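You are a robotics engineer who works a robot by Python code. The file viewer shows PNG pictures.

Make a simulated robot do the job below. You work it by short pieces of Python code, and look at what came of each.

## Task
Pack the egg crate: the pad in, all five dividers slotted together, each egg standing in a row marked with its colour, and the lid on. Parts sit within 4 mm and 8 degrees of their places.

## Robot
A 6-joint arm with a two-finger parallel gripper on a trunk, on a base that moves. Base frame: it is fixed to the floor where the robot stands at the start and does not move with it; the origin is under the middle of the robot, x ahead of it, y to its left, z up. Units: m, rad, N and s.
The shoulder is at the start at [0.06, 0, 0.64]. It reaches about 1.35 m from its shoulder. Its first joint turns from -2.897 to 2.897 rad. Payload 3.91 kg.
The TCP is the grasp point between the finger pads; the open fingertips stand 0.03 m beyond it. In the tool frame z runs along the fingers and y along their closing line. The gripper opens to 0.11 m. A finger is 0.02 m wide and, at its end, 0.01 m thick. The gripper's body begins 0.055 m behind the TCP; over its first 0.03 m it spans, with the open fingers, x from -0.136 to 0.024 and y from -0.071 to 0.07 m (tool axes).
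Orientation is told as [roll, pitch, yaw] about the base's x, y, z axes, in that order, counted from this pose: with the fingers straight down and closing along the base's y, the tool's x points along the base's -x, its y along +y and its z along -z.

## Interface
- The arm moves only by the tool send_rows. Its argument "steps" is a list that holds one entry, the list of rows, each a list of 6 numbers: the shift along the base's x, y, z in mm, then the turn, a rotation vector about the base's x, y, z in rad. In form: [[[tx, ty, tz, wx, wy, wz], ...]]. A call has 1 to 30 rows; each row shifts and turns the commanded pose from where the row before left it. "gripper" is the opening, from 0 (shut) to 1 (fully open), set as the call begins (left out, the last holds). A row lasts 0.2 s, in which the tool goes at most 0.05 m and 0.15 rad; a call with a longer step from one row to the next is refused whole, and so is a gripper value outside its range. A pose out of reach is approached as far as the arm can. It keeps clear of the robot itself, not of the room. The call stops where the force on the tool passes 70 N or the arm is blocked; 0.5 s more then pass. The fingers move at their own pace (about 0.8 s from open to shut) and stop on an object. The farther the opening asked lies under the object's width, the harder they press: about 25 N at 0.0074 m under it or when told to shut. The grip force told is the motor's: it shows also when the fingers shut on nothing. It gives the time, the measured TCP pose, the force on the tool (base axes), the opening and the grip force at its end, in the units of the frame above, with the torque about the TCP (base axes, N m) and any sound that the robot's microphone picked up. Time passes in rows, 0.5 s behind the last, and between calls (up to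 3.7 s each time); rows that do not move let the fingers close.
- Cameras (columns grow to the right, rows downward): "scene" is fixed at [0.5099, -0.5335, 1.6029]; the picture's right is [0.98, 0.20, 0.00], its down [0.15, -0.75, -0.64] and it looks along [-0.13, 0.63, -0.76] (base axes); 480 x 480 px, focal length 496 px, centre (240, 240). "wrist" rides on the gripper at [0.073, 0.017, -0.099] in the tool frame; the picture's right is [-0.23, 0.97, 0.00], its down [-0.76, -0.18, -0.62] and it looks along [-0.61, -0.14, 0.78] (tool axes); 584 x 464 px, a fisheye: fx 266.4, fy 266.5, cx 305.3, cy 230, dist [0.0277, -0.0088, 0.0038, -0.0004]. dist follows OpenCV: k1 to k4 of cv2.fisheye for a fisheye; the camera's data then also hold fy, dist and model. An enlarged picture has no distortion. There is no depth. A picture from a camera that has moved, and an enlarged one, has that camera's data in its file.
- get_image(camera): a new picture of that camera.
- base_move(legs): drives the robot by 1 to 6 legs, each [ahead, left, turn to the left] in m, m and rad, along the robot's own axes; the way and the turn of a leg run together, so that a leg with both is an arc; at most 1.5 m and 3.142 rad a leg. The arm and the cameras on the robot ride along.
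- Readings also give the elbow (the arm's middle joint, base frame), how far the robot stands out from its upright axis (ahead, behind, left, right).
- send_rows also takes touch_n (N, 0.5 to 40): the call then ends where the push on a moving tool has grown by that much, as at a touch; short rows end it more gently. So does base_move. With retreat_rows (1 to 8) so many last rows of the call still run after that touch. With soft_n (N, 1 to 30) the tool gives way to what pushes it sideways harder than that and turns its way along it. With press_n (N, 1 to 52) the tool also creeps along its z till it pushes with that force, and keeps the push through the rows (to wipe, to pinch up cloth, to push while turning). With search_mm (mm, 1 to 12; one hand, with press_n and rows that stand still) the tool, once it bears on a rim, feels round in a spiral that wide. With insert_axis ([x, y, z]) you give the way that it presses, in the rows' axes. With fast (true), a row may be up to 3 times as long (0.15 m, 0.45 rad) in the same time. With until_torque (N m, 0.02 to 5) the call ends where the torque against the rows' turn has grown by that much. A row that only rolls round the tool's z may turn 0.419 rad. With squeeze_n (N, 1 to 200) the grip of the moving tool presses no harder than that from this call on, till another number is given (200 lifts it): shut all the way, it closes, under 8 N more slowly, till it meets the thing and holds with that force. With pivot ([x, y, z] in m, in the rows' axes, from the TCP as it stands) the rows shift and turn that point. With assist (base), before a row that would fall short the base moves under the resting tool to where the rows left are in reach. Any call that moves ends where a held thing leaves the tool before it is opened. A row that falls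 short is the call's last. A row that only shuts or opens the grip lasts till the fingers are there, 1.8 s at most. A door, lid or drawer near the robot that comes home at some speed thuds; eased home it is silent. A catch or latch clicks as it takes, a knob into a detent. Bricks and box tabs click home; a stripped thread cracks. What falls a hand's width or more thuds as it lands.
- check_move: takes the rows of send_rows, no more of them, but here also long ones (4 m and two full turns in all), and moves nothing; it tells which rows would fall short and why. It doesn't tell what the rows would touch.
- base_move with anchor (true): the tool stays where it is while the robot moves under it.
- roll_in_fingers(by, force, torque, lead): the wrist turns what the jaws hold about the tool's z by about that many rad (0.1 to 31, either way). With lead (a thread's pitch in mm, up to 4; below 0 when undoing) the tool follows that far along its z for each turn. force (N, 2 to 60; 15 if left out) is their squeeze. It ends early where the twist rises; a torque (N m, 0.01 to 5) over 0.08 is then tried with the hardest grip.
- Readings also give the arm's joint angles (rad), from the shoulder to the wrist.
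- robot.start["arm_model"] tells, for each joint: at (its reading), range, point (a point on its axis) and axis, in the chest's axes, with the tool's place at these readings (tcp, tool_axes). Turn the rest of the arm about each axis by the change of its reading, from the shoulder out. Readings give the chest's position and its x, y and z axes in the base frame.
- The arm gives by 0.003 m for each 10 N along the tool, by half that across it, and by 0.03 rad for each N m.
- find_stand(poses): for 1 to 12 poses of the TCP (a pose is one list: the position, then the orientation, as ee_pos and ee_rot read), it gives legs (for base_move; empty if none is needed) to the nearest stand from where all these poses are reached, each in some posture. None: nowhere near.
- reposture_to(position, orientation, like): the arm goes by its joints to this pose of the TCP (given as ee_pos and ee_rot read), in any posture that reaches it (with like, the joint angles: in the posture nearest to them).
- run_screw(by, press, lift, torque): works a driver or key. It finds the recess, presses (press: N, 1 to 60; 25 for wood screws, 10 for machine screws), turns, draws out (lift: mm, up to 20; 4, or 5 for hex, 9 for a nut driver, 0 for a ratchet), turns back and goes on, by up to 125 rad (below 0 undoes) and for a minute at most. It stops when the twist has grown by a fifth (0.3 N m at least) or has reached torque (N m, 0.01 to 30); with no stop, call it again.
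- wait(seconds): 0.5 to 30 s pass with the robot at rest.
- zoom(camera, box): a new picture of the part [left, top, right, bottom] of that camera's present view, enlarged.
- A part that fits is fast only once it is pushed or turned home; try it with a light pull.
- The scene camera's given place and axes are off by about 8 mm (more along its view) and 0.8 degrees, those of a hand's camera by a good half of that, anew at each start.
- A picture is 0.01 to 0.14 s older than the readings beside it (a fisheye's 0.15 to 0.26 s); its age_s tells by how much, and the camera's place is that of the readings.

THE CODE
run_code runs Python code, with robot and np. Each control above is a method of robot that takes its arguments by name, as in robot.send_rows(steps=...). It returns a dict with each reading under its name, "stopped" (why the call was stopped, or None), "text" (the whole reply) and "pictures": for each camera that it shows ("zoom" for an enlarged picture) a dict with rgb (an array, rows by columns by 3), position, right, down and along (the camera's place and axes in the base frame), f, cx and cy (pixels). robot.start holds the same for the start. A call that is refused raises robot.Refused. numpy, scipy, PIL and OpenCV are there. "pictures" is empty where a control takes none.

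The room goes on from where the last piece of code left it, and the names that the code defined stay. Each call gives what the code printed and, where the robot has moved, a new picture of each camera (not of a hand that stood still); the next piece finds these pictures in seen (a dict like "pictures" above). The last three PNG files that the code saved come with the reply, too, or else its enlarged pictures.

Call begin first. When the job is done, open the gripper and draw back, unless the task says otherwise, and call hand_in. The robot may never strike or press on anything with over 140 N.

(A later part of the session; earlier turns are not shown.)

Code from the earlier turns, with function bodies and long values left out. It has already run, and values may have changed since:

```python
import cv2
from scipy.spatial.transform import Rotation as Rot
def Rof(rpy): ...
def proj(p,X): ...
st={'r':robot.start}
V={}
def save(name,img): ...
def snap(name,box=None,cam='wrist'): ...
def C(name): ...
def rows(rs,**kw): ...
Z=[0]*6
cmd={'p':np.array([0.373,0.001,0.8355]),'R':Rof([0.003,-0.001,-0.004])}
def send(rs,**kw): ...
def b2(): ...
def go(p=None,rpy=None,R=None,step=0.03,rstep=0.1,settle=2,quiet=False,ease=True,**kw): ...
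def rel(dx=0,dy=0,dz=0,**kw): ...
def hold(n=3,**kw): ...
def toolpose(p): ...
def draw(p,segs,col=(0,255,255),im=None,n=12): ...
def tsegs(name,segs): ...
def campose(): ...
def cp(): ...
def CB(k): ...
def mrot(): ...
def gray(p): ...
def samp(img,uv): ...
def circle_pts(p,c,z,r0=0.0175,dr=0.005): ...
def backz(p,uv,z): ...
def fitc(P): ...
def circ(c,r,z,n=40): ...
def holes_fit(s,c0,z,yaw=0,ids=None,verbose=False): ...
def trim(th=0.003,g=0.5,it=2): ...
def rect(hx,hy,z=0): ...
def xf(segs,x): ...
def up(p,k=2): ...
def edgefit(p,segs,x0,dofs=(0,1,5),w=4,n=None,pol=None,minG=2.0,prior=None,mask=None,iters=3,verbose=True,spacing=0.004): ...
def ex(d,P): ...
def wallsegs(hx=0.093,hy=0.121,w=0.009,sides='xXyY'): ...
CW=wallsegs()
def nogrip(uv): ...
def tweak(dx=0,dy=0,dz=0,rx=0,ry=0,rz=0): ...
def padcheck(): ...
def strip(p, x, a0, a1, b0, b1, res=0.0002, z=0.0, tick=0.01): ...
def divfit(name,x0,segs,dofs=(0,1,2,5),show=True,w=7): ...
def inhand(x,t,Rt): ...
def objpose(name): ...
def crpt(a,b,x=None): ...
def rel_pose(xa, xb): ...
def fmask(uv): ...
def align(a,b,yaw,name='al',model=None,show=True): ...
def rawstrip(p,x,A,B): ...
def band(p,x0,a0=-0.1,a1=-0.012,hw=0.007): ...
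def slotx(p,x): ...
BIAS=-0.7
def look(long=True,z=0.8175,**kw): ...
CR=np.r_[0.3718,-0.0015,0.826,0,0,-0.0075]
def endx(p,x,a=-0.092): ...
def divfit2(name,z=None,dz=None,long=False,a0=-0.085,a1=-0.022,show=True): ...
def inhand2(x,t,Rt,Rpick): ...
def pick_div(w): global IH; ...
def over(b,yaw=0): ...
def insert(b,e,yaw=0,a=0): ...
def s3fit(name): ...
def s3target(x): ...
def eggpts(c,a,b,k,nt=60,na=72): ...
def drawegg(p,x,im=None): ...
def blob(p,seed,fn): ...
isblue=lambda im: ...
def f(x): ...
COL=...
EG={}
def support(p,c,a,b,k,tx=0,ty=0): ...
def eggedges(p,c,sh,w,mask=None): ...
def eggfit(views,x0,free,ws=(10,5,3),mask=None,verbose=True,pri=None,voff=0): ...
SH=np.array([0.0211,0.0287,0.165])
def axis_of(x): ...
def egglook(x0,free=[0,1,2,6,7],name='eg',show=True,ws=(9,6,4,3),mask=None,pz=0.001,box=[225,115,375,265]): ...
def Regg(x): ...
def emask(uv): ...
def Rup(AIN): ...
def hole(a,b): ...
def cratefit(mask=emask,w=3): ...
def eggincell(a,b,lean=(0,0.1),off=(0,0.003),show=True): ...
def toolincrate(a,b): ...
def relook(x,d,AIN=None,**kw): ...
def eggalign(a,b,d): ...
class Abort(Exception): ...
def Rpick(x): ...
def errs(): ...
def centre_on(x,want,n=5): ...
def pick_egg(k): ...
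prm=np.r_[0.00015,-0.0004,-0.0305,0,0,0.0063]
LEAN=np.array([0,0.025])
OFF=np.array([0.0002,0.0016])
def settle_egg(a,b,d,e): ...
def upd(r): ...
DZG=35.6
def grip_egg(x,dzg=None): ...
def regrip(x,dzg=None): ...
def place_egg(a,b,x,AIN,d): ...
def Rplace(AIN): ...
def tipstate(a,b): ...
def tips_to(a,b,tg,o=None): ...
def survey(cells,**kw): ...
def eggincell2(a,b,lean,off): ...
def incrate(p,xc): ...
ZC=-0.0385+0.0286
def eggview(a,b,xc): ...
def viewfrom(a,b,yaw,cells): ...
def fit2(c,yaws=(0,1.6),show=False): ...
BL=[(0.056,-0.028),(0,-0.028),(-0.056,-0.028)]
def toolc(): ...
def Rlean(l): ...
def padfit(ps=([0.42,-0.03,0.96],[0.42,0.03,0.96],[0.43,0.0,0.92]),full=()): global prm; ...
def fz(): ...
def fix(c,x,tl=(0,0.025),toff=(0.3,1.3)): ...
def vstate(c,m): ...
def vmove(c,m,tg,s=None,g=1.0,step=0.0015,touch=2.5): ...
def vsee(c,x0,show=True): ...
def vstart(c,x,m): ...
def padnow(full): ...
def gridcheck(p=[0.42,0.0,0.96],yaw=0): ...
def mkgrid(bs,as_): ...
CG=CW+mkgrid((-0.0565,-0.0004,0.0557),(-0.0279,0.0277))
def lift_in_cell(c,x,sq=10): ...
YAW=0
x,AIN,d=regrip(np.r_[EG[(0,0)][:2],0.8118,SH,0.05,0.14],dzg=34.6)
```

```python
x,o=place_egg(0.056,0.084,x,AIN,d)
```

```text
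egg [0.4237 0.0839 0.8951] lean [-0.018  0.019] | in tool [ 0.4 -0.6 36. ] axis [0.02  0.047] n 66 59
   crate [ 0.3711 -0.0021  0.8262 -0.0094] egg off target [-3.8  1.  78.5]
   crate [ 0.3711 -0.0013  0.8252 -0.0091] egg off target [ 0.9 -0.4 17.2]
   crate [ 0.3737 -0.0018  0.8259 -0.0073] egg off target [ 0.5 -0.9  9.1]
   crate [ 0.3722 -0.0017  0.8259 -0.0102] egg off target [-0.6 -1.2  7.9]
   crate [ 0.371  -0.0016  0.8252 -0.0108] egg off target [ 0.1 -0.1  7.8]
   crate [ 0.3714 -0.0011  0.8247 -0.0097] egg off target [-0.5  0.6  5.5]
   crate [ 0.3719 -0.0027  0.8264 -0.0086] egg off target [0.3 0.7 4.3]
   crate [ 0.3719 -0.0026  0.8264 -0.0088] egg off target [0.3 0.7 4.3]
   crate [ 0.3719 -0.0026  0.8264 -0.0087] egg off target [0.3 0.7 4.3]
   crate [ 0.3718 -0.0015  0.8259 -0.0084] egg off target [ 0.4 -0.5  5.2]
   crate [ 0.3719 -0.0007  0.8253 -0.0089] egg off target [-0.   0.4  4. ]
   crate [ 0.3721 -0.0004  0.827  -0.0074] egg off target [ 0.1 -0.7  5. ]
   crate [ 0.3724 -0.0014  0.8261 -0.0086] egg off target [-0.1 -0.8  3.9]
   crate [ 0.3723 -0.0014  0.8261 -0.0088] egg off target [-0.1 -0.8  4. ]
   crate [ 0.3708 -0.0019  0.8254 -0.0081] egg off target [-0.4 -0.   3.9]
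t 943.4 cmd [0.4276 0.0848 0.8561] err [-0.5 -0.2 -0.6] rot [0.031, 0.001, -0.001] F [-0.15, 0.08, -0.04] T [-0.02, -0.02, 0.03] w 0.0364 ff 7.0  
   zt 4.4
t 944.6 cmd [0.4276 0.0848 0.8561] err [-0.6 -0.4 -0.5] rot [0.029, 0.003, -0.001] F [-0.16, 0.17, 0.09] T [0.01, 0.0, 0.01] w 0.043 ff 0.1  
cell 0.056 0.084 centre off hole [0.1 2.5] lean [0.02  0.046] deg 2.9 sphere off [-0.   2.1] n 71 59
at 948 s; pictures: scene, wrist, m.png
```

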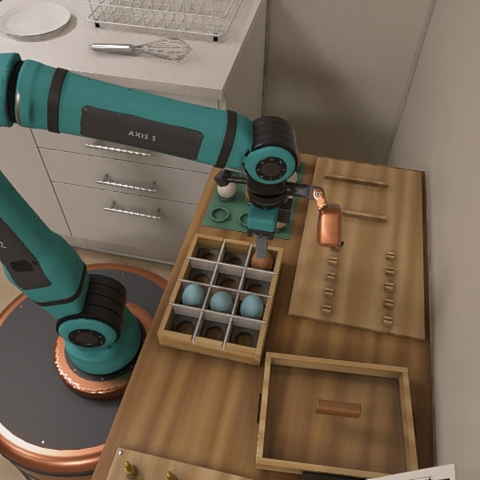

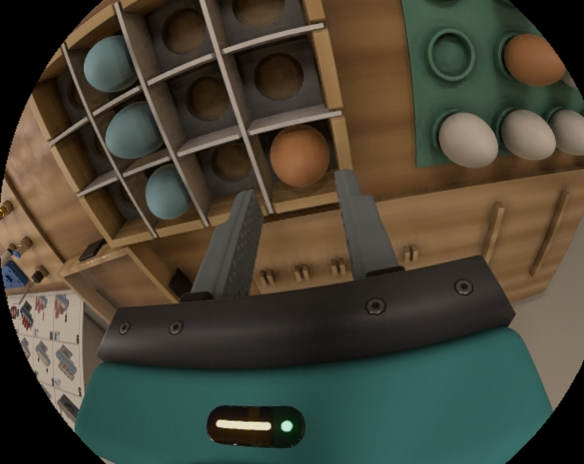

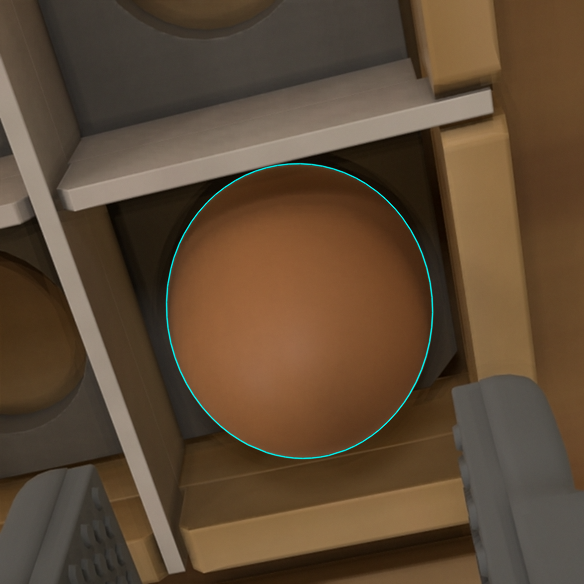

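```python
DZG=35.0
x,AIN,d=pick_egg((1,1))
```

```text
egg [0.3738 0.2849 0.8117] lean [0.001 0.146] | in tool [-3.6  0.8 68.2] axis [-0.004  0.049] n 72 68
egg [0.3753 0.2842 0.8117] lean [0.005 0.144] | in tool [-0.  -0.7 37.4] axis [-0.009  0.028] n 72 67
egg [0.3749 0.2854 0.8114] lean [0.008 0.141] | in tool [-1.3 -1.  36.3] axis [-0.014  0.025] n 72 65
egg [0.3746 0.2847 0.8125] lean [0.009 0.144] | in tool [ 0.1 -0.6 34.9] axis [-0.013  0.026] n 72 66
t 960.5 cmd [0.3751 0.29   0.8451] err [ 0.4 -0.6  1.6] rot [-0.121, 0.001, 0.003] F [-0.24, -0.4, 0.17] T [-0.05, 0.06, 0.03] w 0.0375 ff 6.4  
t 962.4 cmd [0.3751 0.29   0.8486] err [ 1.  -1.3  1.6] rot [-0.12, 0.001, 0.003] F [-0.01, 0.03, -0.69] T [0.0, 0.02, -0.02] w 0.0375 ff 6.6  
egg [0.3757 0.2842 0.8164] lean [0.015 0.152] | in tool [-0.3 -0.6 34.7] axis [-0.013  0.029] n 64 60
t 963.4 cmd [0.3744 0.291  0.8507] err [0. 0. 0.] rot [-0.123, 0.003, 0.003] F [0.02, -0.15, -0.4] T [-0.02, -0.02, 0.06] w 0.0346 ff 4.7 STOP stopped in row 3: the held thing left the tool; the commanded pose is now the measured one 
t 964.5 cmd [0.3744 0.291  0.8507] err [0. 0. 0.] rot [-0.123, 0.003, 0.003] F [-0.04, -0.24, 0.55] T [-0.01, 0.03, -0.01] w 0.0346 ff 4.7  
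egg [0.3751 0.2847 0.8131] lean [0.256 0.206] | in tool [-0.2 -0.3 37.4] axis [-0.249  0.084] n 48 37
Traceback (most recent call last):
  File "code123", line 2, in <module>
    x,AIN,d=pick_egg((1,1))
            ~~~~~~~~^^^^^^^
  File "code96", line 29, in pick_egg
    return grip_egg(x)
  File "code100", line 20, in grip_egg
    if not(0.034<st['r']['grip_width']<0.041) or d3[2]>d2[2]+1.0: raise Abort('proof')
                                                                  ^^^^^^^^^^^^^^^^^^^^
Abort: proof
at 965 s; pictures: scene, wrist, 1215_zoom.png, 1220_zoom.png, 1224_zoom.png
```

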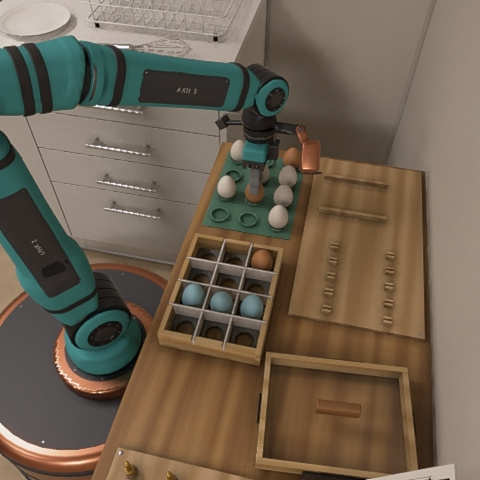

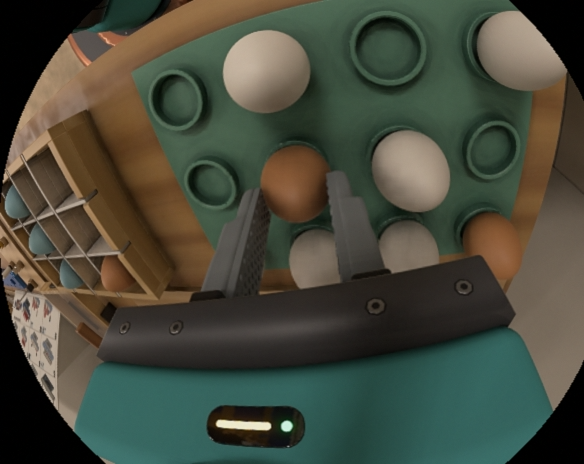

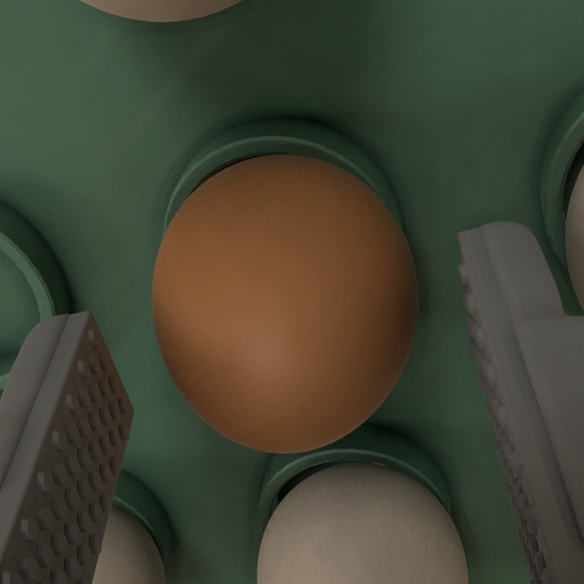

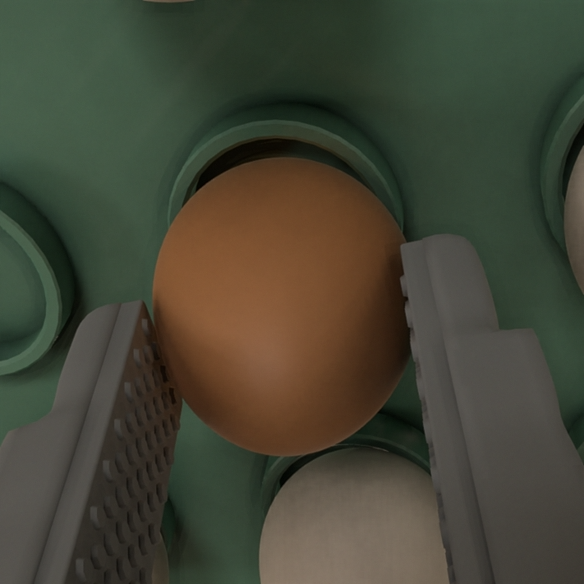

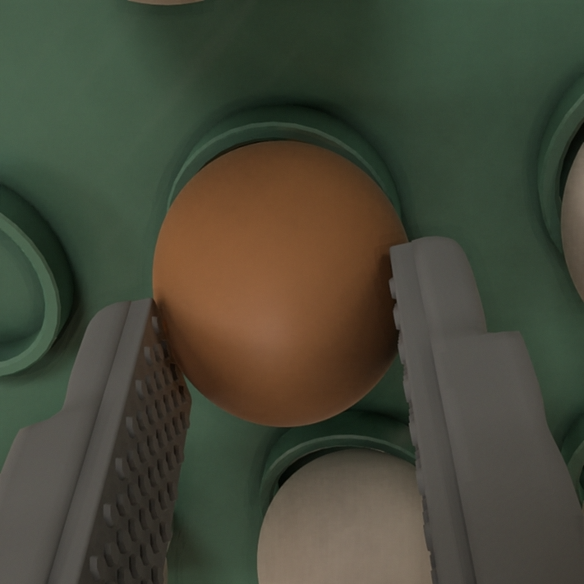

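```python
for lx in (0.2,0.35,0.5):
    x0=np.r_[0.3765,0.2847,0.812,SH,lx,0.2]
    x,t,Rt,d=egglook(x0,pz=0.0015,ws=(14,9,5,3),box=[225,105,375,255])
z=robot.zoom(camera='scene',box=[215,150,295,230])
save('z',z['pictures']['zoom']['rgb'])
```

```text
egg [0.3739 0.284  0.8108] lean [-0.016  0.191] | in tool [ 0.9 -0.7 39.8] axis [0.018 0.068] n 66 62
egg [0.3754 0.2846 0.8125] lean [0.283 0.209] | in tool [-0.6 -0.3 38.1] axis [-0.275  0.087] n 54 44
egg [0.376  0.2852 0.8119] lean [0.347 0.315] | in tool [-1.1  0.3 38.6] axis [-0.333  0.191] n 56 38
at 965 s; pictures: m.png, z.png
```

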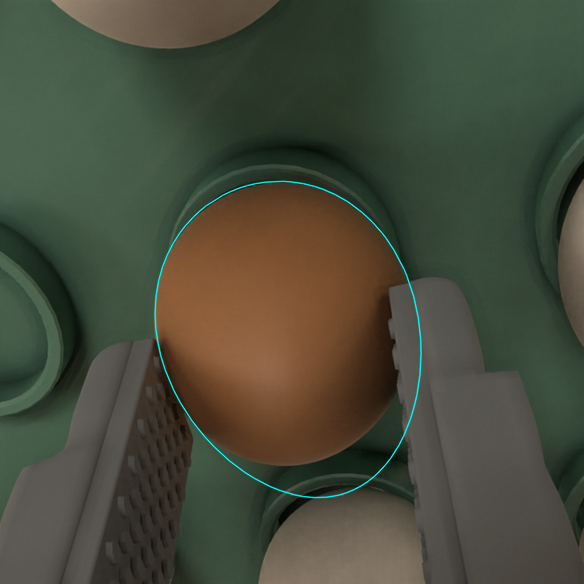

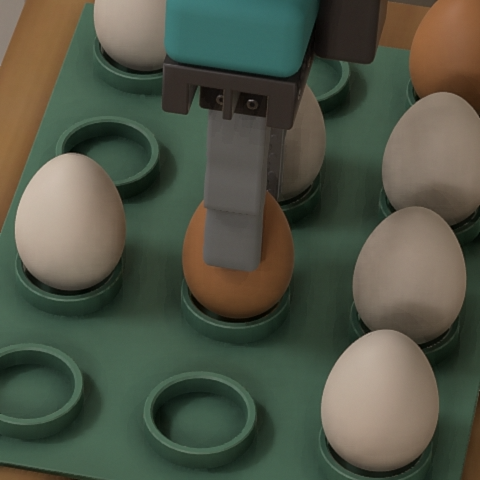

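```python
PROOF=4.7
def grip_egg(x,dzg=None):
    want=np.array([0,BIAS*0.4-0.3,dzg or DZG])
    x,t,Rt,d=centre_on(x,want)
    send([Z]*2,gripper=0.41)
    send([Z]*6,gripper=0.0,squeeze_n=7);b2()
    rel(dz=3.0,step=0.001,ease=False,settle=4)
    x,AIN,d2=relook(x,d,Rt.T@axis_of(x),show=False)
    if not(0.035<st['r']['grip_width']<0.041) or d2[2]>37.8: raise Abort('grip')
    hold(2,gripper=0.0,squeeze_n=5.8)
    hold(7,gripper=0.0,squeeze_n=PROOF)
    hold(4,gripper=0.0,squeeze_n=8)
    x,AIN,d3=relook(x,d2,AIN,show=False)
    if not(0.035<st['r']['grip_width']<0.041) or d3[2]>d2[2]+1.0: raise Abort('proof')
    go(cmd['p']+axis_of(x)*0.014,step=0.004,settle=0,quiet=True)
    go([cmd['p'][0],cmd['p'][1],0.930],R=Rplace(AIN),step=0.010,rstep=0.03,settle=2)
    x,AIN,d=relook(x,d3,AIN)
    if abs(d3[2]-d[2])>1.2: raise Abort('slip')
    return x,AIN,d
x,AIN,d=regrip(np.r_[EG[(1,1)][:2],0.8118,SH,0.0,0.19],dzg=35.0)
```

```text
t 965.7 cmd [0.3744 0.291  0.8507] err [ 0.  -0.1 -0.2] rot [-0.124, 0.004, 0.0] F [-0.17, -0.26, 0.16] T [-0.03, -0.01, 0.01] w 0.0527 ff 0.2  
t 966.8 cmd [0.3744 0.291  0.8507] err [ 0.  -0.1 -0.2] rot [-0.124, 0.004, 0.0] F [-0.02, 0.04, 0.01] T [0.01, 0.03, 0.04] w 0.0527 ff 0.1  
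egg [0.3736 0.2844 0.8115] lean [-0.037  0.192] | in tool [ 1.2 -0.4 38.8] axis [0.04  0.069] n 72 68
t 967.8 cmd [0.3718 0.2924 0.8466] err [ 1.2 -1.4  0.3] rot [-0.165, -0.039, 0.004] F [-0.05, 0.11, 0.31] T [0.03, 0.03, -0.01] w 0.0527 ff 0.1  
egg [0.3755 0.2843 0.8115] lean [-0.035  0.186] | in tool [ 0.1 -0.4 35.4] axis [-0.002  0.023] n 72 62
t 970.6 cmd [0.3718 0.2924 0.8466] err [-0.6 -1.7 -0.8] rot [-0.165, -0.043, 0.003] F [-0.02, -0.76, 0.06] T [-0.03, 0.02, -0.01] w 0.037 ff 6.0  
t 972.3 cmd [0.3718 0.2924 0.8496] err [1.2 1.1 0.8] rot [-0.163, -0.043, 0.003] F [-0.08, 0.05, -0.57] T [0.01, -0.04, 0.02] w 0.037 ff 6.1  
egg [0.3742 0.2855 0.8163] lean [-0.047  0.19 ] | in tool [-0.2 -0.6 35.2] axis [0.004 0.025] n 64 57
t 972.8 cmd [0.3718 0.2924 0.8496] err [1.2 1.1 0.8] rot [-0.163, -0.043, 0.003] F [0.58, -0.18, -0.91] T [0.02, 0.0, 0.02] w 0.037 ff 6.0  
t 974.3 cmd [0.3718 0.2924 0.8496] err [1.2 1.2 0.8] rot [-0.163, -0.043, 0.003] F [-0.17, -0.1, -0.39] T [0.0, -0.01, 0.05] w 0.037 ff 5.9  
t 975.2 cmd [0.3718 0.2924 0.8496] err [1.1 1.  1.3] rot [-0.165, -0.04, 0.005] F [-0.1, -0.26, -0.63] T [0.01, 0.0, 0.0] w 0.0369 ff 7.5  
egg [0.374  0.2853 0.8168] lean [-0.048  0.19 ] | in tool [-0.1 -0.5 35.1] axis [0.007 0.025] n 65 56
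t 979.0 cmd [0.3712 0.295  0.93  ] err [ 1.2 -1.7  0.4] rot [0.003, 0.007, 0.0] F [-0.31, 0.8, -0.74] T [0.01, -0.01, 0.0] w 0.0369 ff 7.0  
egg [0.3732 0.2935 0.895 ] lean [-0.001  0.008] | in tool [-0.4 -0.7 35.8] axis [0.008 0.011] n 66 57
at 979 s; pictures: scene, wrist, m.png
```

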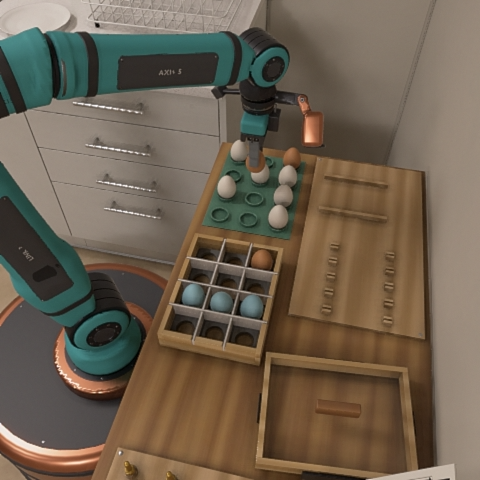

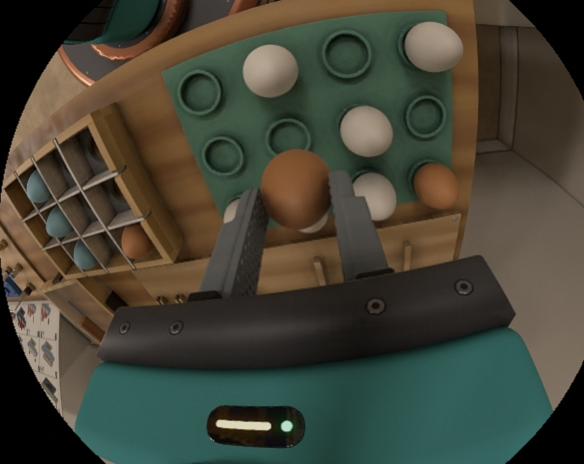

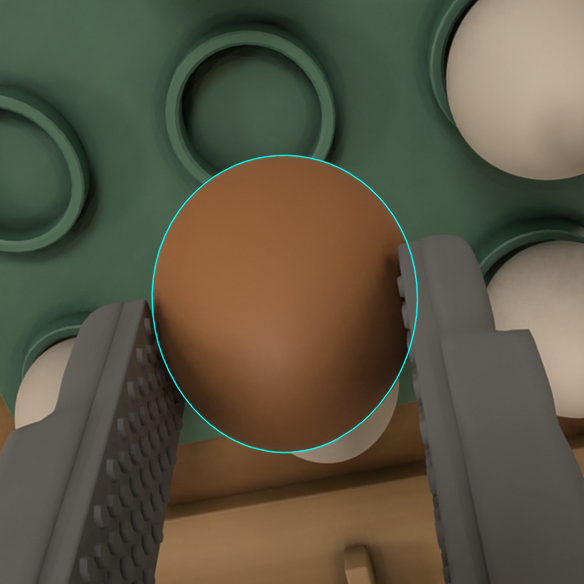

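```python
x,o=place_egg(0,0.084,x,AIN,d)
```

```text
egg [0.37   0.0832 0.8953] lean [0.    0.036] | in tool [-0.4 -0.7 35.6] axis [0.007 0.024] n 65 54
   crate [ 0.3717 -0.0021  0.8258 -0.0082] egg off target [-2.   0.5 78.9]
   crate [ 0.3713 -0.0012  0.8258 -0.0081] egg off target [-0.8 -0.3 16.1]
   crate [ 0.3715 -0.0018  0.8252 -0.0075] egg off target [-0.5  0.2  7.4]
   crate [ 0.3709 -0.0014  0.8258 -0.0069] egg off target [-0.2  0.2  4.4]
t 989.0 cmd [0.3711 0.0856 0.8576] err [ 0.5  0.3 -0.4] rot [-0.015, 0.005, 0.002] F [0.1, -0.16, -0.17] T [-0.01, 0.05, -0.01] w 0.0369 ff 7.7  
   zt 4.5
t 990.2 cmd [0.3711 0.0856 0.8576] err [ 0.3  0.1 -0.2] rot [-0.014, 0.006, 0.002] F [-0.05, 0.03, -0.15] T [0.01, -0.03, 0.02] w 0.0438 ff 0.1  
cell 0 0.084 centre off hole [-1.3  2.8] lean [-0.047  0.064] deg 4.5 sphere off [-0.9  2.3] n 67 54
at 994 s; pictures: scene, wrist, m.png
```

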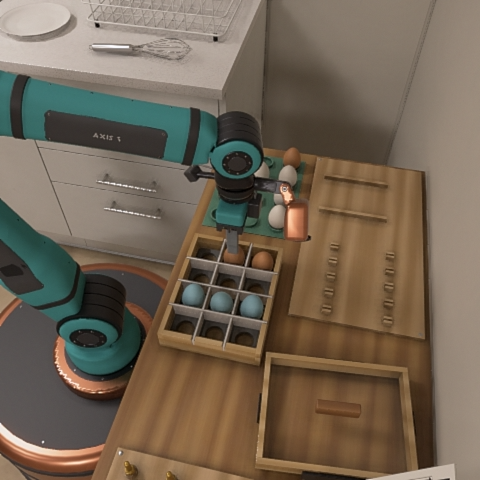

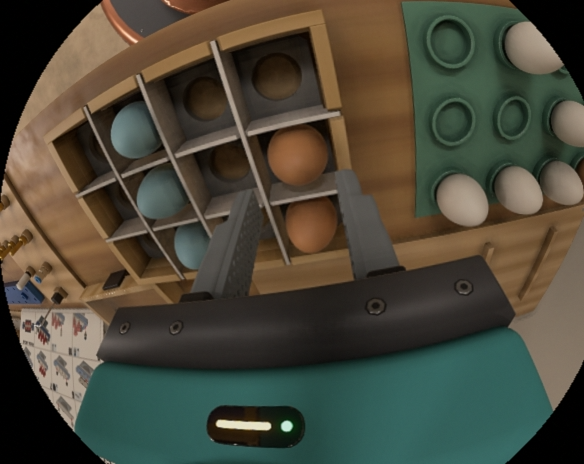

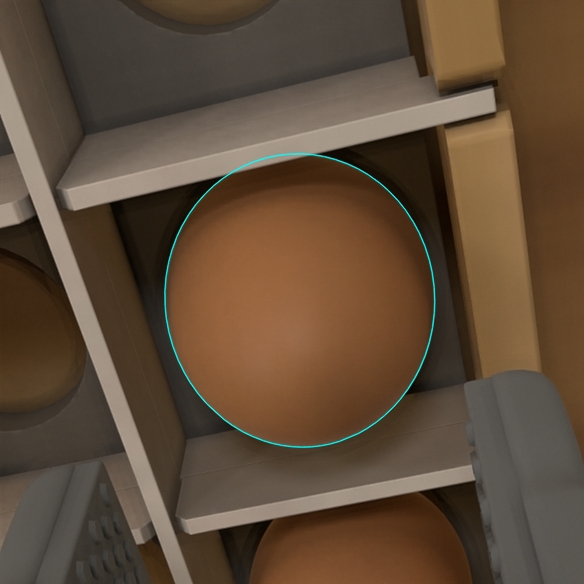

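```python
print(len(CW),len(CG),CR)
def Rdiag(yaw,tau):
    return Rot.from_euler('z',yaw).as_matrix()@Rot.from_euler('y',-tau).as_matrix()@Rof([0,0,0])
for yaw in (np.pi/4,-np.pi/4):
    R=Rdiag(yaw,np.radians(38));print(np.round(R,2))
    for c in BL:
        p=crpt(*c)-R[:,2]*0.03
        dv=Rot.from_matrix(R@cmd['R'].T).as_rotvec()
        r=robot.check_move(steps=[[list(map(float,np.r_[(p-cmd['p'])*1000,dv]))]])
        print(yaw,c,r['text'][:200])
```

```text
28 62 [ 0.3718 -0.0015  0.826   0.      0.     -0.0075]
[[-0.56 -0.71  0.44]
 [-0.56  0.71  0.44]
 [-0.62  0.   -0.79]]
0.7853981633974483 (0.056, -0.028) every row is in reach
0.7853981633974483 (0, -0.028) every row is in reach
0.7853981633974483 (-0.056, -0.028) every row is in reach
[[-0.56  0.71  0.44]
 [ 0.56  0.71 -0.44]
 [-0.62  0.   -0.79]]
-0.7853981633974483 (0.056, -0.028) every row is in reach
-0.7853981633974483 (0, -0.028) every row is in reach
-0.7853981633974483 (-0.056, -0.028) would fall short: row 1 (row 1: joint 3 at its end (1 is at the shoulder); short by 0.009 m and 0.07 rad; no clear posture reaches the last pose from here; it does with the base -0.071 m ahead and 0.0
at 994 s; pictures: scene, wrist
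```

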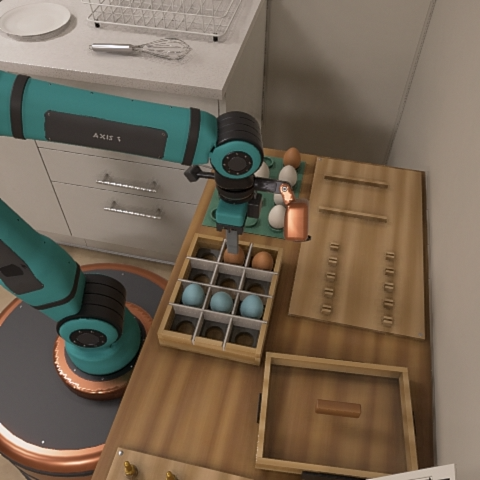

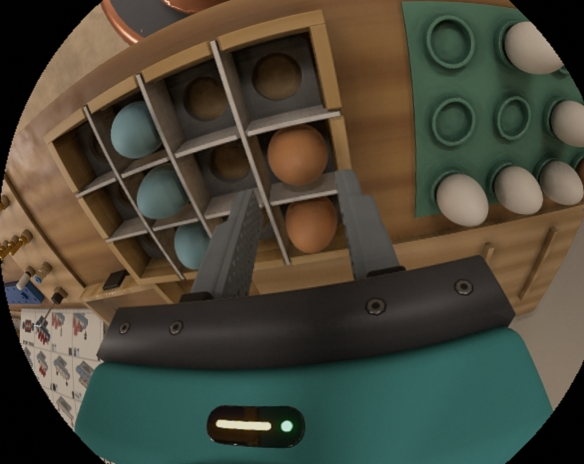

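```python
TAU=np.radians(38);YD=np.pi/4+CR[5]
RD=Rdiag(YD,TAU)
CORN=np.array([0.010,0,0.030])
PD=np.array([-np.sin(YD),np.cos(YD),0]);SD=-np.array([np.cos(YD),np.sin(YD),0])  # closing dir, lean dir
go([0.372,0.03,0.93],step=0.012,settle=0,quiet=True)
tg=crpt(0,0.028)+[0,0,0.035]-RD@CORN
go(tg+[0,0,0.03],R=RD,gripper=0.395,step=0.02,rstep=0.06,settle=0,quiet=True)
go(tg,step=0.008,settle=4)
xc=cratefit(w=5);print(xc)
save('m',draw(up(C('al')),xf(CG,xc)))
print(st['r']['text'])
```

```text
t 1002.7 cmd [0.3645 0.0191 0.8908] err [2.1 0.9 0.2] rot [0.004, -0.665, 0.776] F [0.17, -0.14, -0.08] T [0.01, -0.01, -0.01] w 0.0438 ff 0.2  
[ 0.3717  0.0005  0.8253  0.0014  0.0022 -0.0046]
t: 1002.7
ee_pos: [0.3666, 0.02, 0.891]
ee_rot: [0.004, -0.665, 0.776]
contact_force: [0.6, 0.4, 0.1]
mean force: [0.17, -0.14, -0.08]
wrist_torque: [0.01, -0.01, -0.01]
grip_width: 0.0438
finger_force: 0.2
joint angles: [0.309, -0.632, 0.0, 2.457, 0.67, 1.079, -1.34]
elbow: [-0.238, 0.0919, 1.1432]
joints allow a turn about the tool's z of: [4.363, -1.571]
robot x, y, heading: [-0.0027, 0.0018, -0.001]
stands out: [0.458, 0.331, 0.305, 0.305]
chest position: [0.0608, 0.0008, 0.6392]
chest axes: [[1.0, 0.0, -0.0001], [0.0, 1.0, -0.0003], [0.0001, 0.0003, 1.0]]
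at 1003 s; pictures: scene, wrist, m.png
```

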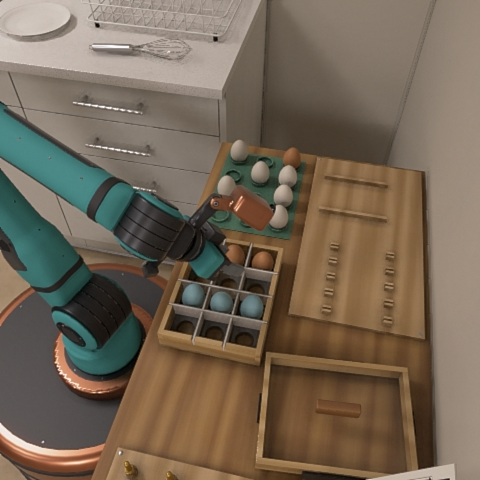

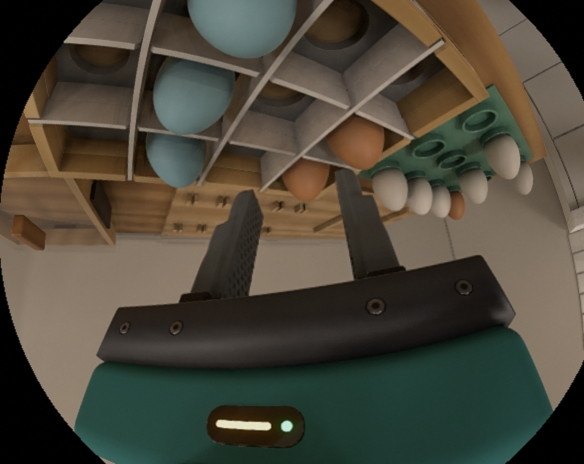

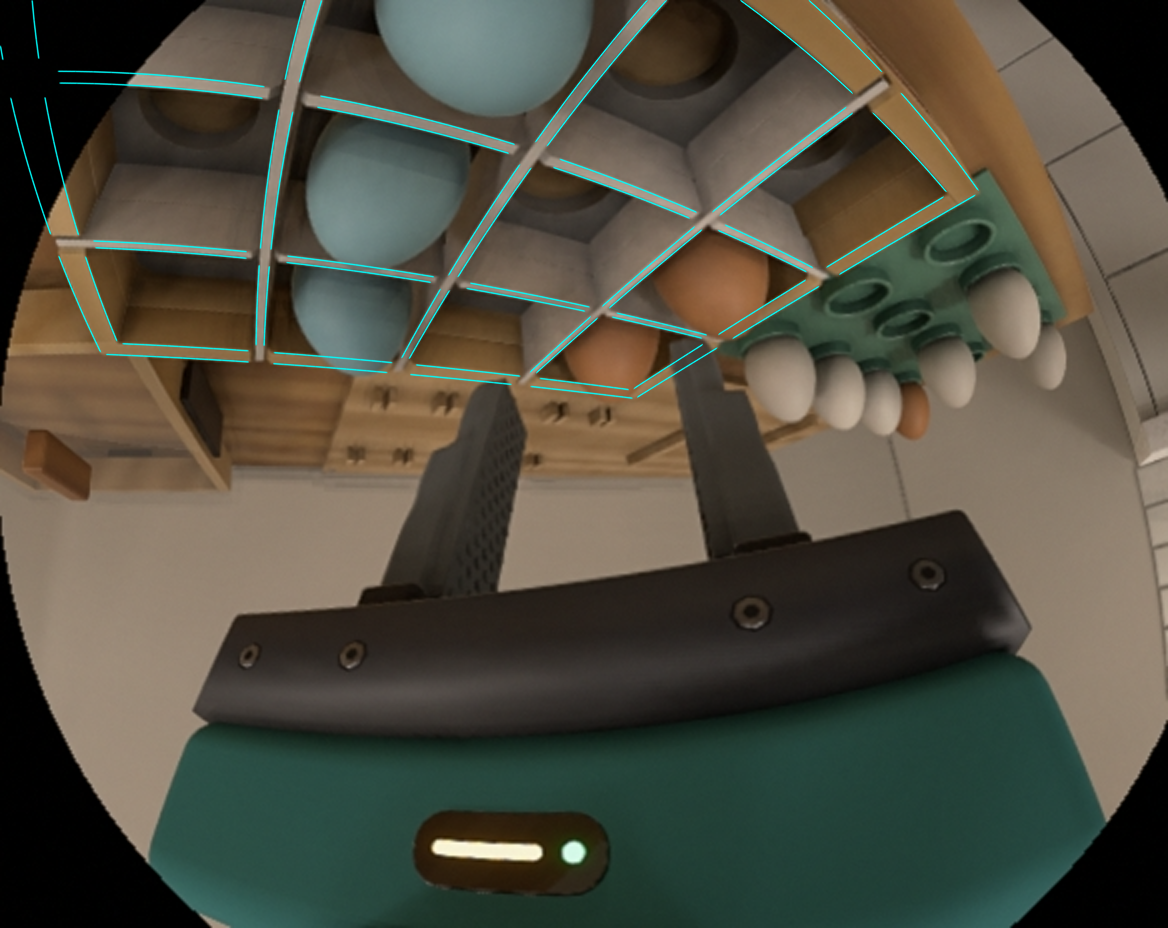

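```python
def corner(a,b,pr=True):
    xc=cratefit(w=4);t,Rt=toolpose(V['al'])
    c=t+Rt@(CORN+[0,BIAS*0.001,0])
    e=(Rot.from_euler('xyz',xc[3:]).inv().apply(c-xc[:3])-[a,b,0])*1000
    q=np.array([(-e[0]+e[1])*0.7071,-(e[0]+e[1])*0.7071,e[2]])
    Rr=Rot.from_euler('xyz',xc[3:]).inv().as_matrix()@Rt
    if pr: print('   corner p,s,z',np.round(q,1),'closing axis',np.round(Rr[:,1],3),'crate',xc[[0,1,2,5]])
    corner.xc=xc
    return q
def mv(p=0,s=0,z=0,**kw):
    v=PD*p+SD*s+[0,0,z];return rel(*v,**kw)
def tw(p=0,s=0,z=0):
    v=PD*p+SD*s+[0,0,z];tweak(*v)
q=corner(0,0.028)
mv(-q[0],1.5-q[1],6-q[2],step=0.005,touch_n=2,quiet=True)
for i in range(4):
    q=corner(0,0.028)
    if abs(q[0])<0.4 and abs(q[1]-1.5)<0.6: break
    tw(-q[0]*0.6,(1.5-q[1])*0.6)
for i in range(7):
    r=mv(-q[0]*0.4,(1.5-q[1])*0.4,-4 if q[2]>1.5 else -2,step=0.001,touch_n=1.5,ease=False)
    q=corner(0,0.028)
    if r['stopped'] or q[2]<-11: break
s=snap('z',[200,110,400,270]);save('m',s['rgb'])
```

```text
corner p,s,z [-1.8 -1.9 34.5] closing axis [-0.706  0.708  0.001] crate [ 0.3717  0.0005  0.8252 -0.0048]
   corner p,s,z [-0.2  3.3  5.7] closing axis [-0.707  0.707  0.002] crate [ 0.3713 -0.0005  0.8261 -0.0052]
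   corner p,s,z [-0.5  2.2  5.2] closing axis [-0.707  0.708  0.002] crate [ 0.3724 -0.0014  0.8264 -0.0066]
   corner p,s,z [-0.4  2.1  5.6] closing axis [-0.707  0.707  0.002] crate [ 0.3724 -0.0016  0.8261 -0.0067]
   corner p,s,z [-0.3  1.8  6. ] closing axis [-0.707  0.707  0.002] crate [ 0.3724 -0.0016  0.8261 -0.0068]
t 1009.2 cmd [0.3617 0.0199 0.8583] err [ 2.2  0.3 -0.5] rot [0.006, -0.665, 0.775] F [0.22, 0.16, 0.4] T [0.01, 0.01, 0.01] w 0.0438 ff 0.1  
   corner p,s,z [-0.2  0.8  2.4] closing axis [-0.707  0.707  0.002] crate [ 0.3726 -0.0001  0.8264 -0.0053]
t 1010.8 cmd [0.3614 0.0198 0.8543] err [ 1.2 -0.   2. ] rot [0.006, -0.665, 0.775] F [-0.27, 0.11, -0.27] T [-0.01, 0.0, -0.02] w 0.0438 ff 0.0  
   corner p,s,z [ 0.4  0.8 -0.5] closing axis [-0.707  0.707  0.002] crate [ 0.372  -0.0021  0.8265 -0.0069]
t 1012.0 cmd [0.3613 0.0195 0.8523] err [ 3.  -0.6 -0.3] rot [0.007, -0.666, 0.774] F [-0.53, 0.22, -0.35] T [0.01, 0.02, 0.0] w 0.0438 ff 0.1  
   corner p,s,z [-0.4  0.9 -3.9] closing axis [-0.707  0.707  0.003] crate [ 0.373  -0.0014  0.8264 -0.0077]
t 1013.6 cmd [0.3612 0.0194 0.8509] err [ 1.3 -1.7 -0.1] rot [0.006, -0.665, 0.775] F [-0.68, 0.08, 1.04] T [-0.01, -0.02, 0.0] w 0.0438 ff 0.2 STOP stopped in row 5: the force on the tool changed by as much as was asked; the commanded pose now lies on the row's line, as far along as the tool got 
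   corner p,s,z [-0.4  2.  -6. ] closing axis [-0.707  0.707  0.001] crate [ 0.3724 -0.0006  0.8261 -0.0084]
at 1014 s; pictures: scene, wrist, m.png
```

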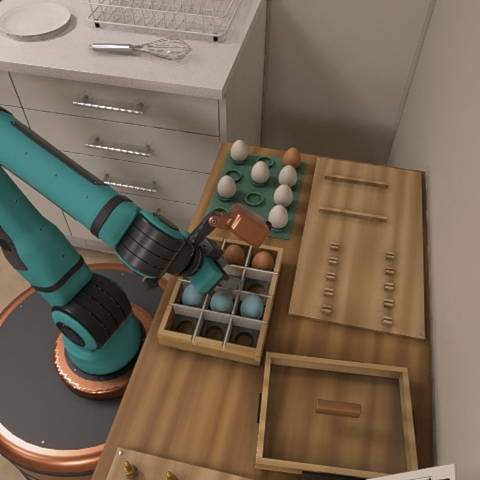

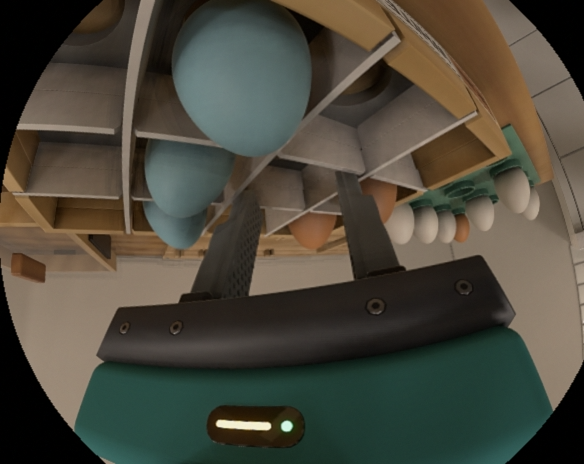

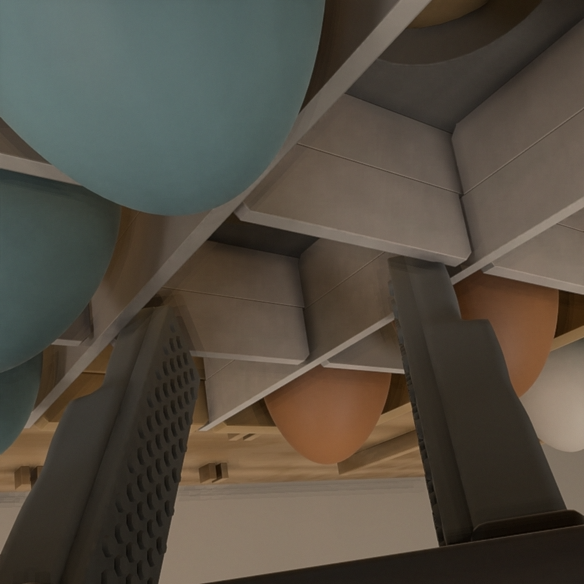

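```python
mv(0,0,12,step=0.003,settle=0,quiet=True);mv(0,0,45,step=0.012,settle=0,quiet=True)
go([0.39,0.02,0.93],[0,0,0],step=0.015,rstep=0.08,settle=0,quiet=True)
BR=[(0.056,0.084),(0,0.084)]
for c in BR+BL: viewfrom(*c,0,[c])
go([0.36,-0.02,0.92],[0,0,1.0],step=0.015,rstep=0.12,settle=0,quiet=True)
for c in BL[::-1]+BR: viewfrom(*c,1.3,[c])
EX={}
for c in BR+BL:
    fit2(c,(0,));fit2(c,(1.3,));EX[c]=fit2(c,(0,1.3));print()
```

```text
cell (0.056, 0.084) centre [ 2.5 -0.5] lean [ 0.105 -0.06 ] deg 6.9 sphere [1.4 0.1] u [-0.5  1.2] inl 68 off [ 0. -0.]
cell (0.056, 0.084) centre [ 2.8 -0.7] lean [ 0.092 -0.036] deg 5.7 sphere [ 1.9 -0.3] u [0.2 0.3] inl 67 off [ 0. -0.]
cell (0.056, 0.084) centre [ 2.6 -0.6] lean [ 0.098 -0.051] deg 6.3 sphere [ 1.6 -0.1] u [-0.2  0.8] inl 138 off [-0.2  0.1  0.2 -0.2]

cell (0, 0.084) centre [-1.4  2.8] lean [-0.049  0.076] deg 5.2 sphere [-0.9  2. ] u [0.  0.6] inl 60 off [-0.  0.]
cell (0, 0.084) centre [-1.2  2.7] lean [-0.04   0.089] deg 5.6 sphere [-0.8  1.7] u [-0.   0.1] inl 66 off [-0. -0.]
cell (0, 0.084) centre [-1.3  2.7] lean [-0.043  0.085] deg 5.5 sphere [-0.8  1.8] u [-0.1  0.3] inl 123 off [-0.1  0.1  0.1 -0.1]

cell (0.056, -0.028) centre [1.6 3.2] lean [0.022 0.256] deg 14.7 sphere [1.4 0.5] u [ 1.  -4.1] inl 69 off [0. 0.]
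cell (0.056, -0.028) centre [2.  2.8] lean [0.021 0.243] deg 14.0 sphere [1.8 0.3] u [ 1.4 -4.1] inl 72 off [0. 0.]
cell (0.056, -0.028) centre [1.8 3.1] lean [0.022 0.247] deg 14.2 sphere [1.6 0.5] u [ 1.2 -4. ] inl 143 off [-0.2  0.1  0.2 -0.1]

cell (0, -0.028) centre [-0.3  0.4] lean [-0.082 -0.215] deg 13.2 sphere [0.5 2.6] u [2.  6.5] inl 72 off [-0. -0.]
cell (0, -0.028) centre [-0.2  0.2] lean [-0.098 -0.153] deg 10.4 sphere [0.9 1.8] u [2.6 4.6] inl 71 off [-0. -0.]
cell (0, -0.028) centre [-0.3  0.2] lean [-0.084 -0.211] deg 13.0 sphere [0.6 2.4] u [2.1 6.2] inl 143 off [-0.1  0.2  0.1 -0.2]

cell (-0.056, -0.028) centre [0.5 4.4] lean [0.034 0.23 ] deg 13.3 sphere [0.1 1.9] u [-0.5 -2.2] inl 72 off [0. 0.]
cell (-0.056, -0.028) centre [0.8 3.7] lean [0.041 0.216] deg 12.6 sphere [0.4 1.5] u [-0.3 -2.4] inl 72 off [-0.  0.]
cell (-0.056, -0.028) centre [0.7 4. ] lean [0.04 0.22] deg 12.8 sphere [0.3 1.7] u [-0.4 -2.2] inl 144 off [-0.2  0.3  0.2 -0.3]
at 1045 s; pictures: scene, wrist, 1325_zoom.png, 1328_zoom.png, 1331_zoom.png
```

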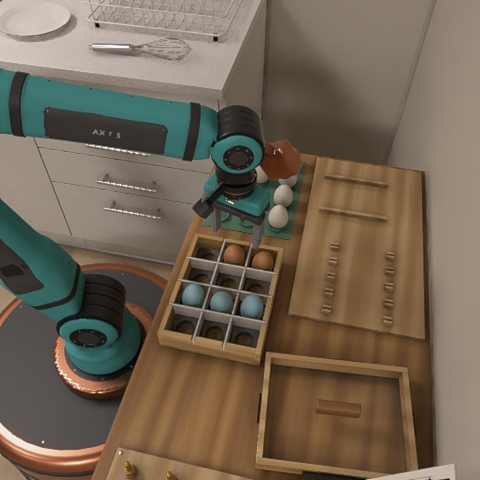

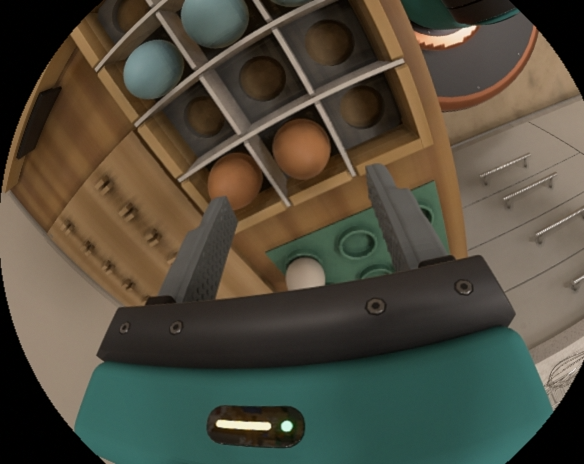

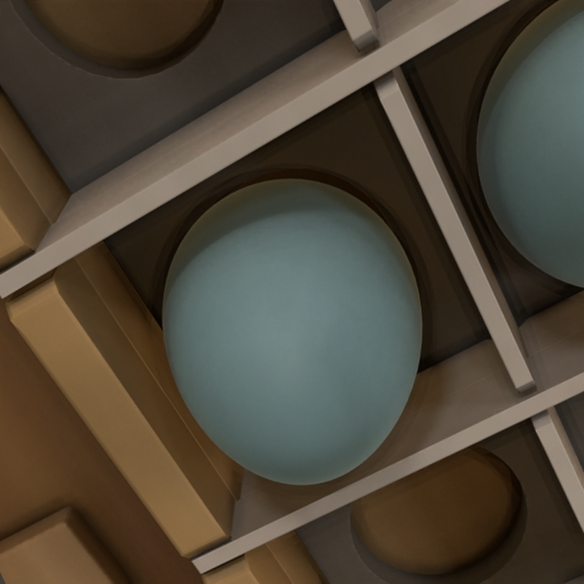

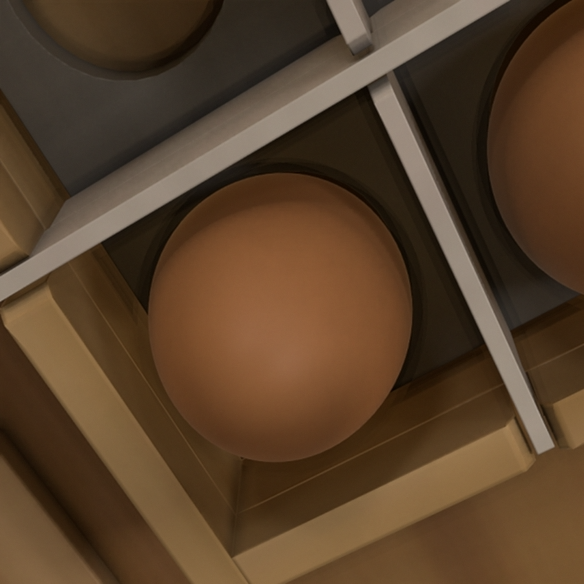

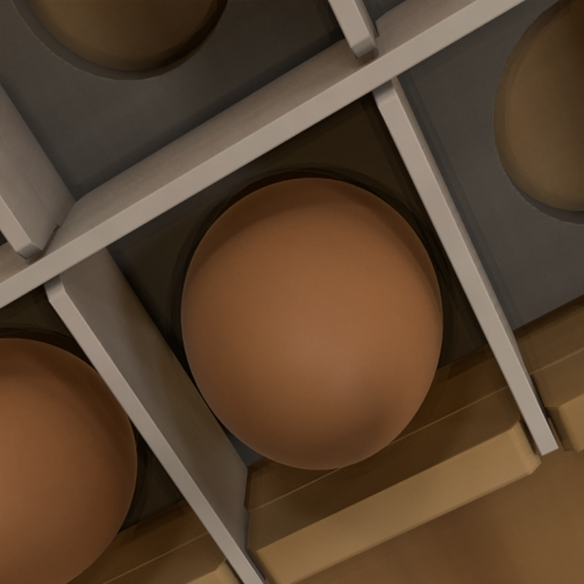

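```python
def enter(c,tau,pc=0,zend=-5.0,first=True,w=0.40):
    global RD
    RD=Rdiag(YD,tau);s0=5.5*(1/np.tan(tau)-np.tan(tau))/2
    a=c[0]+np.sign(c[0])*0.0006;b=c[1]+(np.sign(c[1])*0.0006 if abs(c[1])>0.05 else 0)
    tg=crpt(a,b)+[0,0,0.03]-RD@CORN+[-0.002,0,0]+SD*s0/1000+PD*pc/1000
    if first:
        if cmd['p'][2]<0.92: go([cmd['p'][0],cmd['p'][1],0.925],step=0.012,settle=0,quiet=True)
        go(tg+[0,0,0.035],R=RD,gripper=w,step=0.02,rstep=0.08,settle=0,quiet=True)
        go(tg,step=0.008,settle=3,quiet=True)
    q=corner(a,b)
    r=mv(pc-q[0],s0-q[1],8-q[2],step=0.005,touch_n=2,quiet=True)
    if r['stopped']: raise Abort('touch high')
    for i in range(4):
        q=corner(a,b)
        if abs(q[0]-pc)<0.5 and abs(q[1]-s0)<0.8: break
        tw((pc-q[0])*0.6,(s0-q[1])*0.6)
    for i in range(8):
        pt=pc if q[2]>5 else 0
        dz=max(-4 if q[2]>0 else -2,zend-q[2])
        r=mv((pt-q[0])*0.6,(s0-q[1])*0.5,dz,step=0.001,touch_n=1.5,ease=False)
        q=corner(a,b)
        if r['stopped'] or q[2]<zend+0.6: break
    return q
c=(0,-0.028)
q=enter(c,np.radians(40))
def both(c):
    s=snap('z',[215,110,385,250]);uv=proj(snap('sc',None,'scene'),crpt(*c))[0]
    z=snap('zs',[uv[0]-40,uv[1]-45,uv[0]+40,uv[1]+35],'scene')
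    a=s['rgb'];b=z['rgb'];b=cv2.resize(b,(int(b.shape[1]*a.shape[0]/b.shape[0]),a.shape[0]))
    return np.hstack([a,b])
save('m',both(c))
```

```text
corner p,s,z [-1.6  3.  30.5] closing axis [-0.704  0.71  -0.001] crate [ 0.3725 -0.0004  0.8267 -0.0053]
   corner p,s,z [-0.4  1.   6.2] closing axis [-0.705  0.71  -0.001] crate [ 0.3725 -0.0018  0.827  -0.0062]
t 1055.0 cmd [ 0.3607 -0.0356  0.8589] err [ 2.  -1.4  0.5] rot [0.004, -0.699, 0.774] F [-0.22, -0.26, -0.35] T [0.01, -0.01, -0.01] w 0.0439 ff 0.0  
   corner p,s,z [-0.6  0.9  2.8] closing axis [-0.705  0.709 -0.001] crate [ 0.3718 -0.0005  0.8268 -0.007 ]
t 1056.6 cmd [ 0.3604 -0.0353  0.8549] err [ 3.  -1.6 -0.5] rot [0.004, -0.699, 0.774] F [-0.4, 0.1, -0.29] T [-0.01, -0.03, 0.01] w 0.0439 ff 0.1  
   corner p,s,z [-0.7  0.7 -0.5] closing axis [-0.705  0.709  0.   ] crate [ 0.3714 -0.001   0.8264 -0.0068]
t 1057.8 cmd [ 0.36   -0.0351  0.8529] err [ 2.7 -1.9 -0.4] rot [0.004, -0.699, 0.774] F [-0.1, 0.28, -0.54] T [0.01, 0.01, -0.02] w 0.0439 ff 0.0  
   corner p,s,z [-0.2  0.5 -2.7] closing axis [-0.705  0.709 -0.   ] crate [ 0.372  -0.0016  0.8265 -0.0076]
t 1059.2 cmd [ 0.3598 -0.0352  0.8507] err [ 4.6 -2.1 -0.4] rot [0.004, -0.699, 0.774] F [-0.31, 0.35, 1.17] T [-0.01, 0.0, -0.01] w 0.0439 ff 0.1 STOP stopped in row 5: the force on the tool changed by as much as was asked; the commanded pose now lies on the row's line, as far along as the tool got 
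   corner p,s,z [-0.5  0.7 -5.5] closing axis [-0.705  0.709 -0.001] crate [ 0.3721 -0.0005  0.8265 -0.0057]
at 1059 s; pictures: scene, wrist, m.png
```

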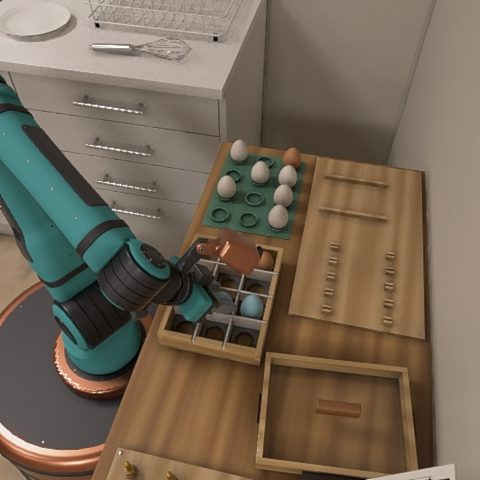

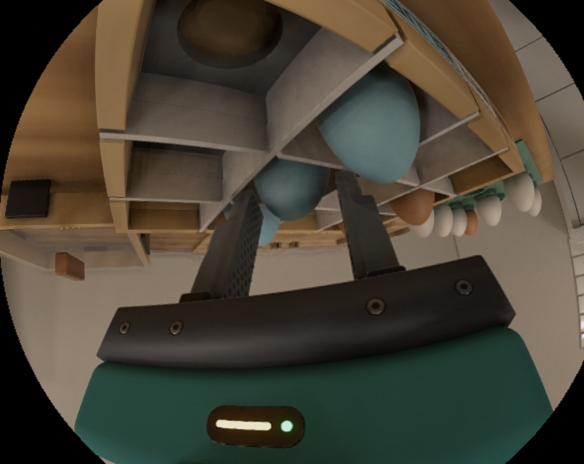

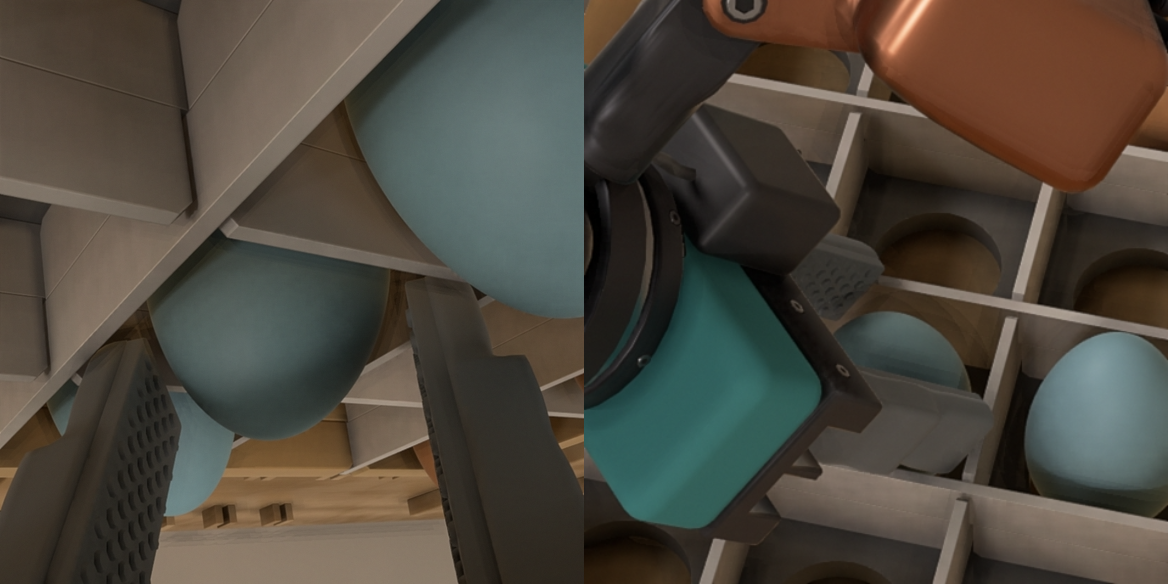

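```python
send([Z]*7,gripper=0.0,squeeze_n=7);b2()
q=corner(0,-0.028)
save('m',both(c))
```

```text
t 1061.6 cmd [ 0.3598 -0.0352  0.8507] err [ 3.  -1.9 -1.4] rot [0.003, -0.696, 0.774] F [-0.11, 0.03, 0.0] T [0.02, 0.01, 0.01] w 0.0382 ff 6.6  
   corner p,s,z [-0.2  1.3 -5.5] closing axis [-0.706  0.709 -0.001] crate [ 0.3721 -0.0006  0.8265 -0.0059]
at 1062 s; pictures: scene, wrist, m.png
```

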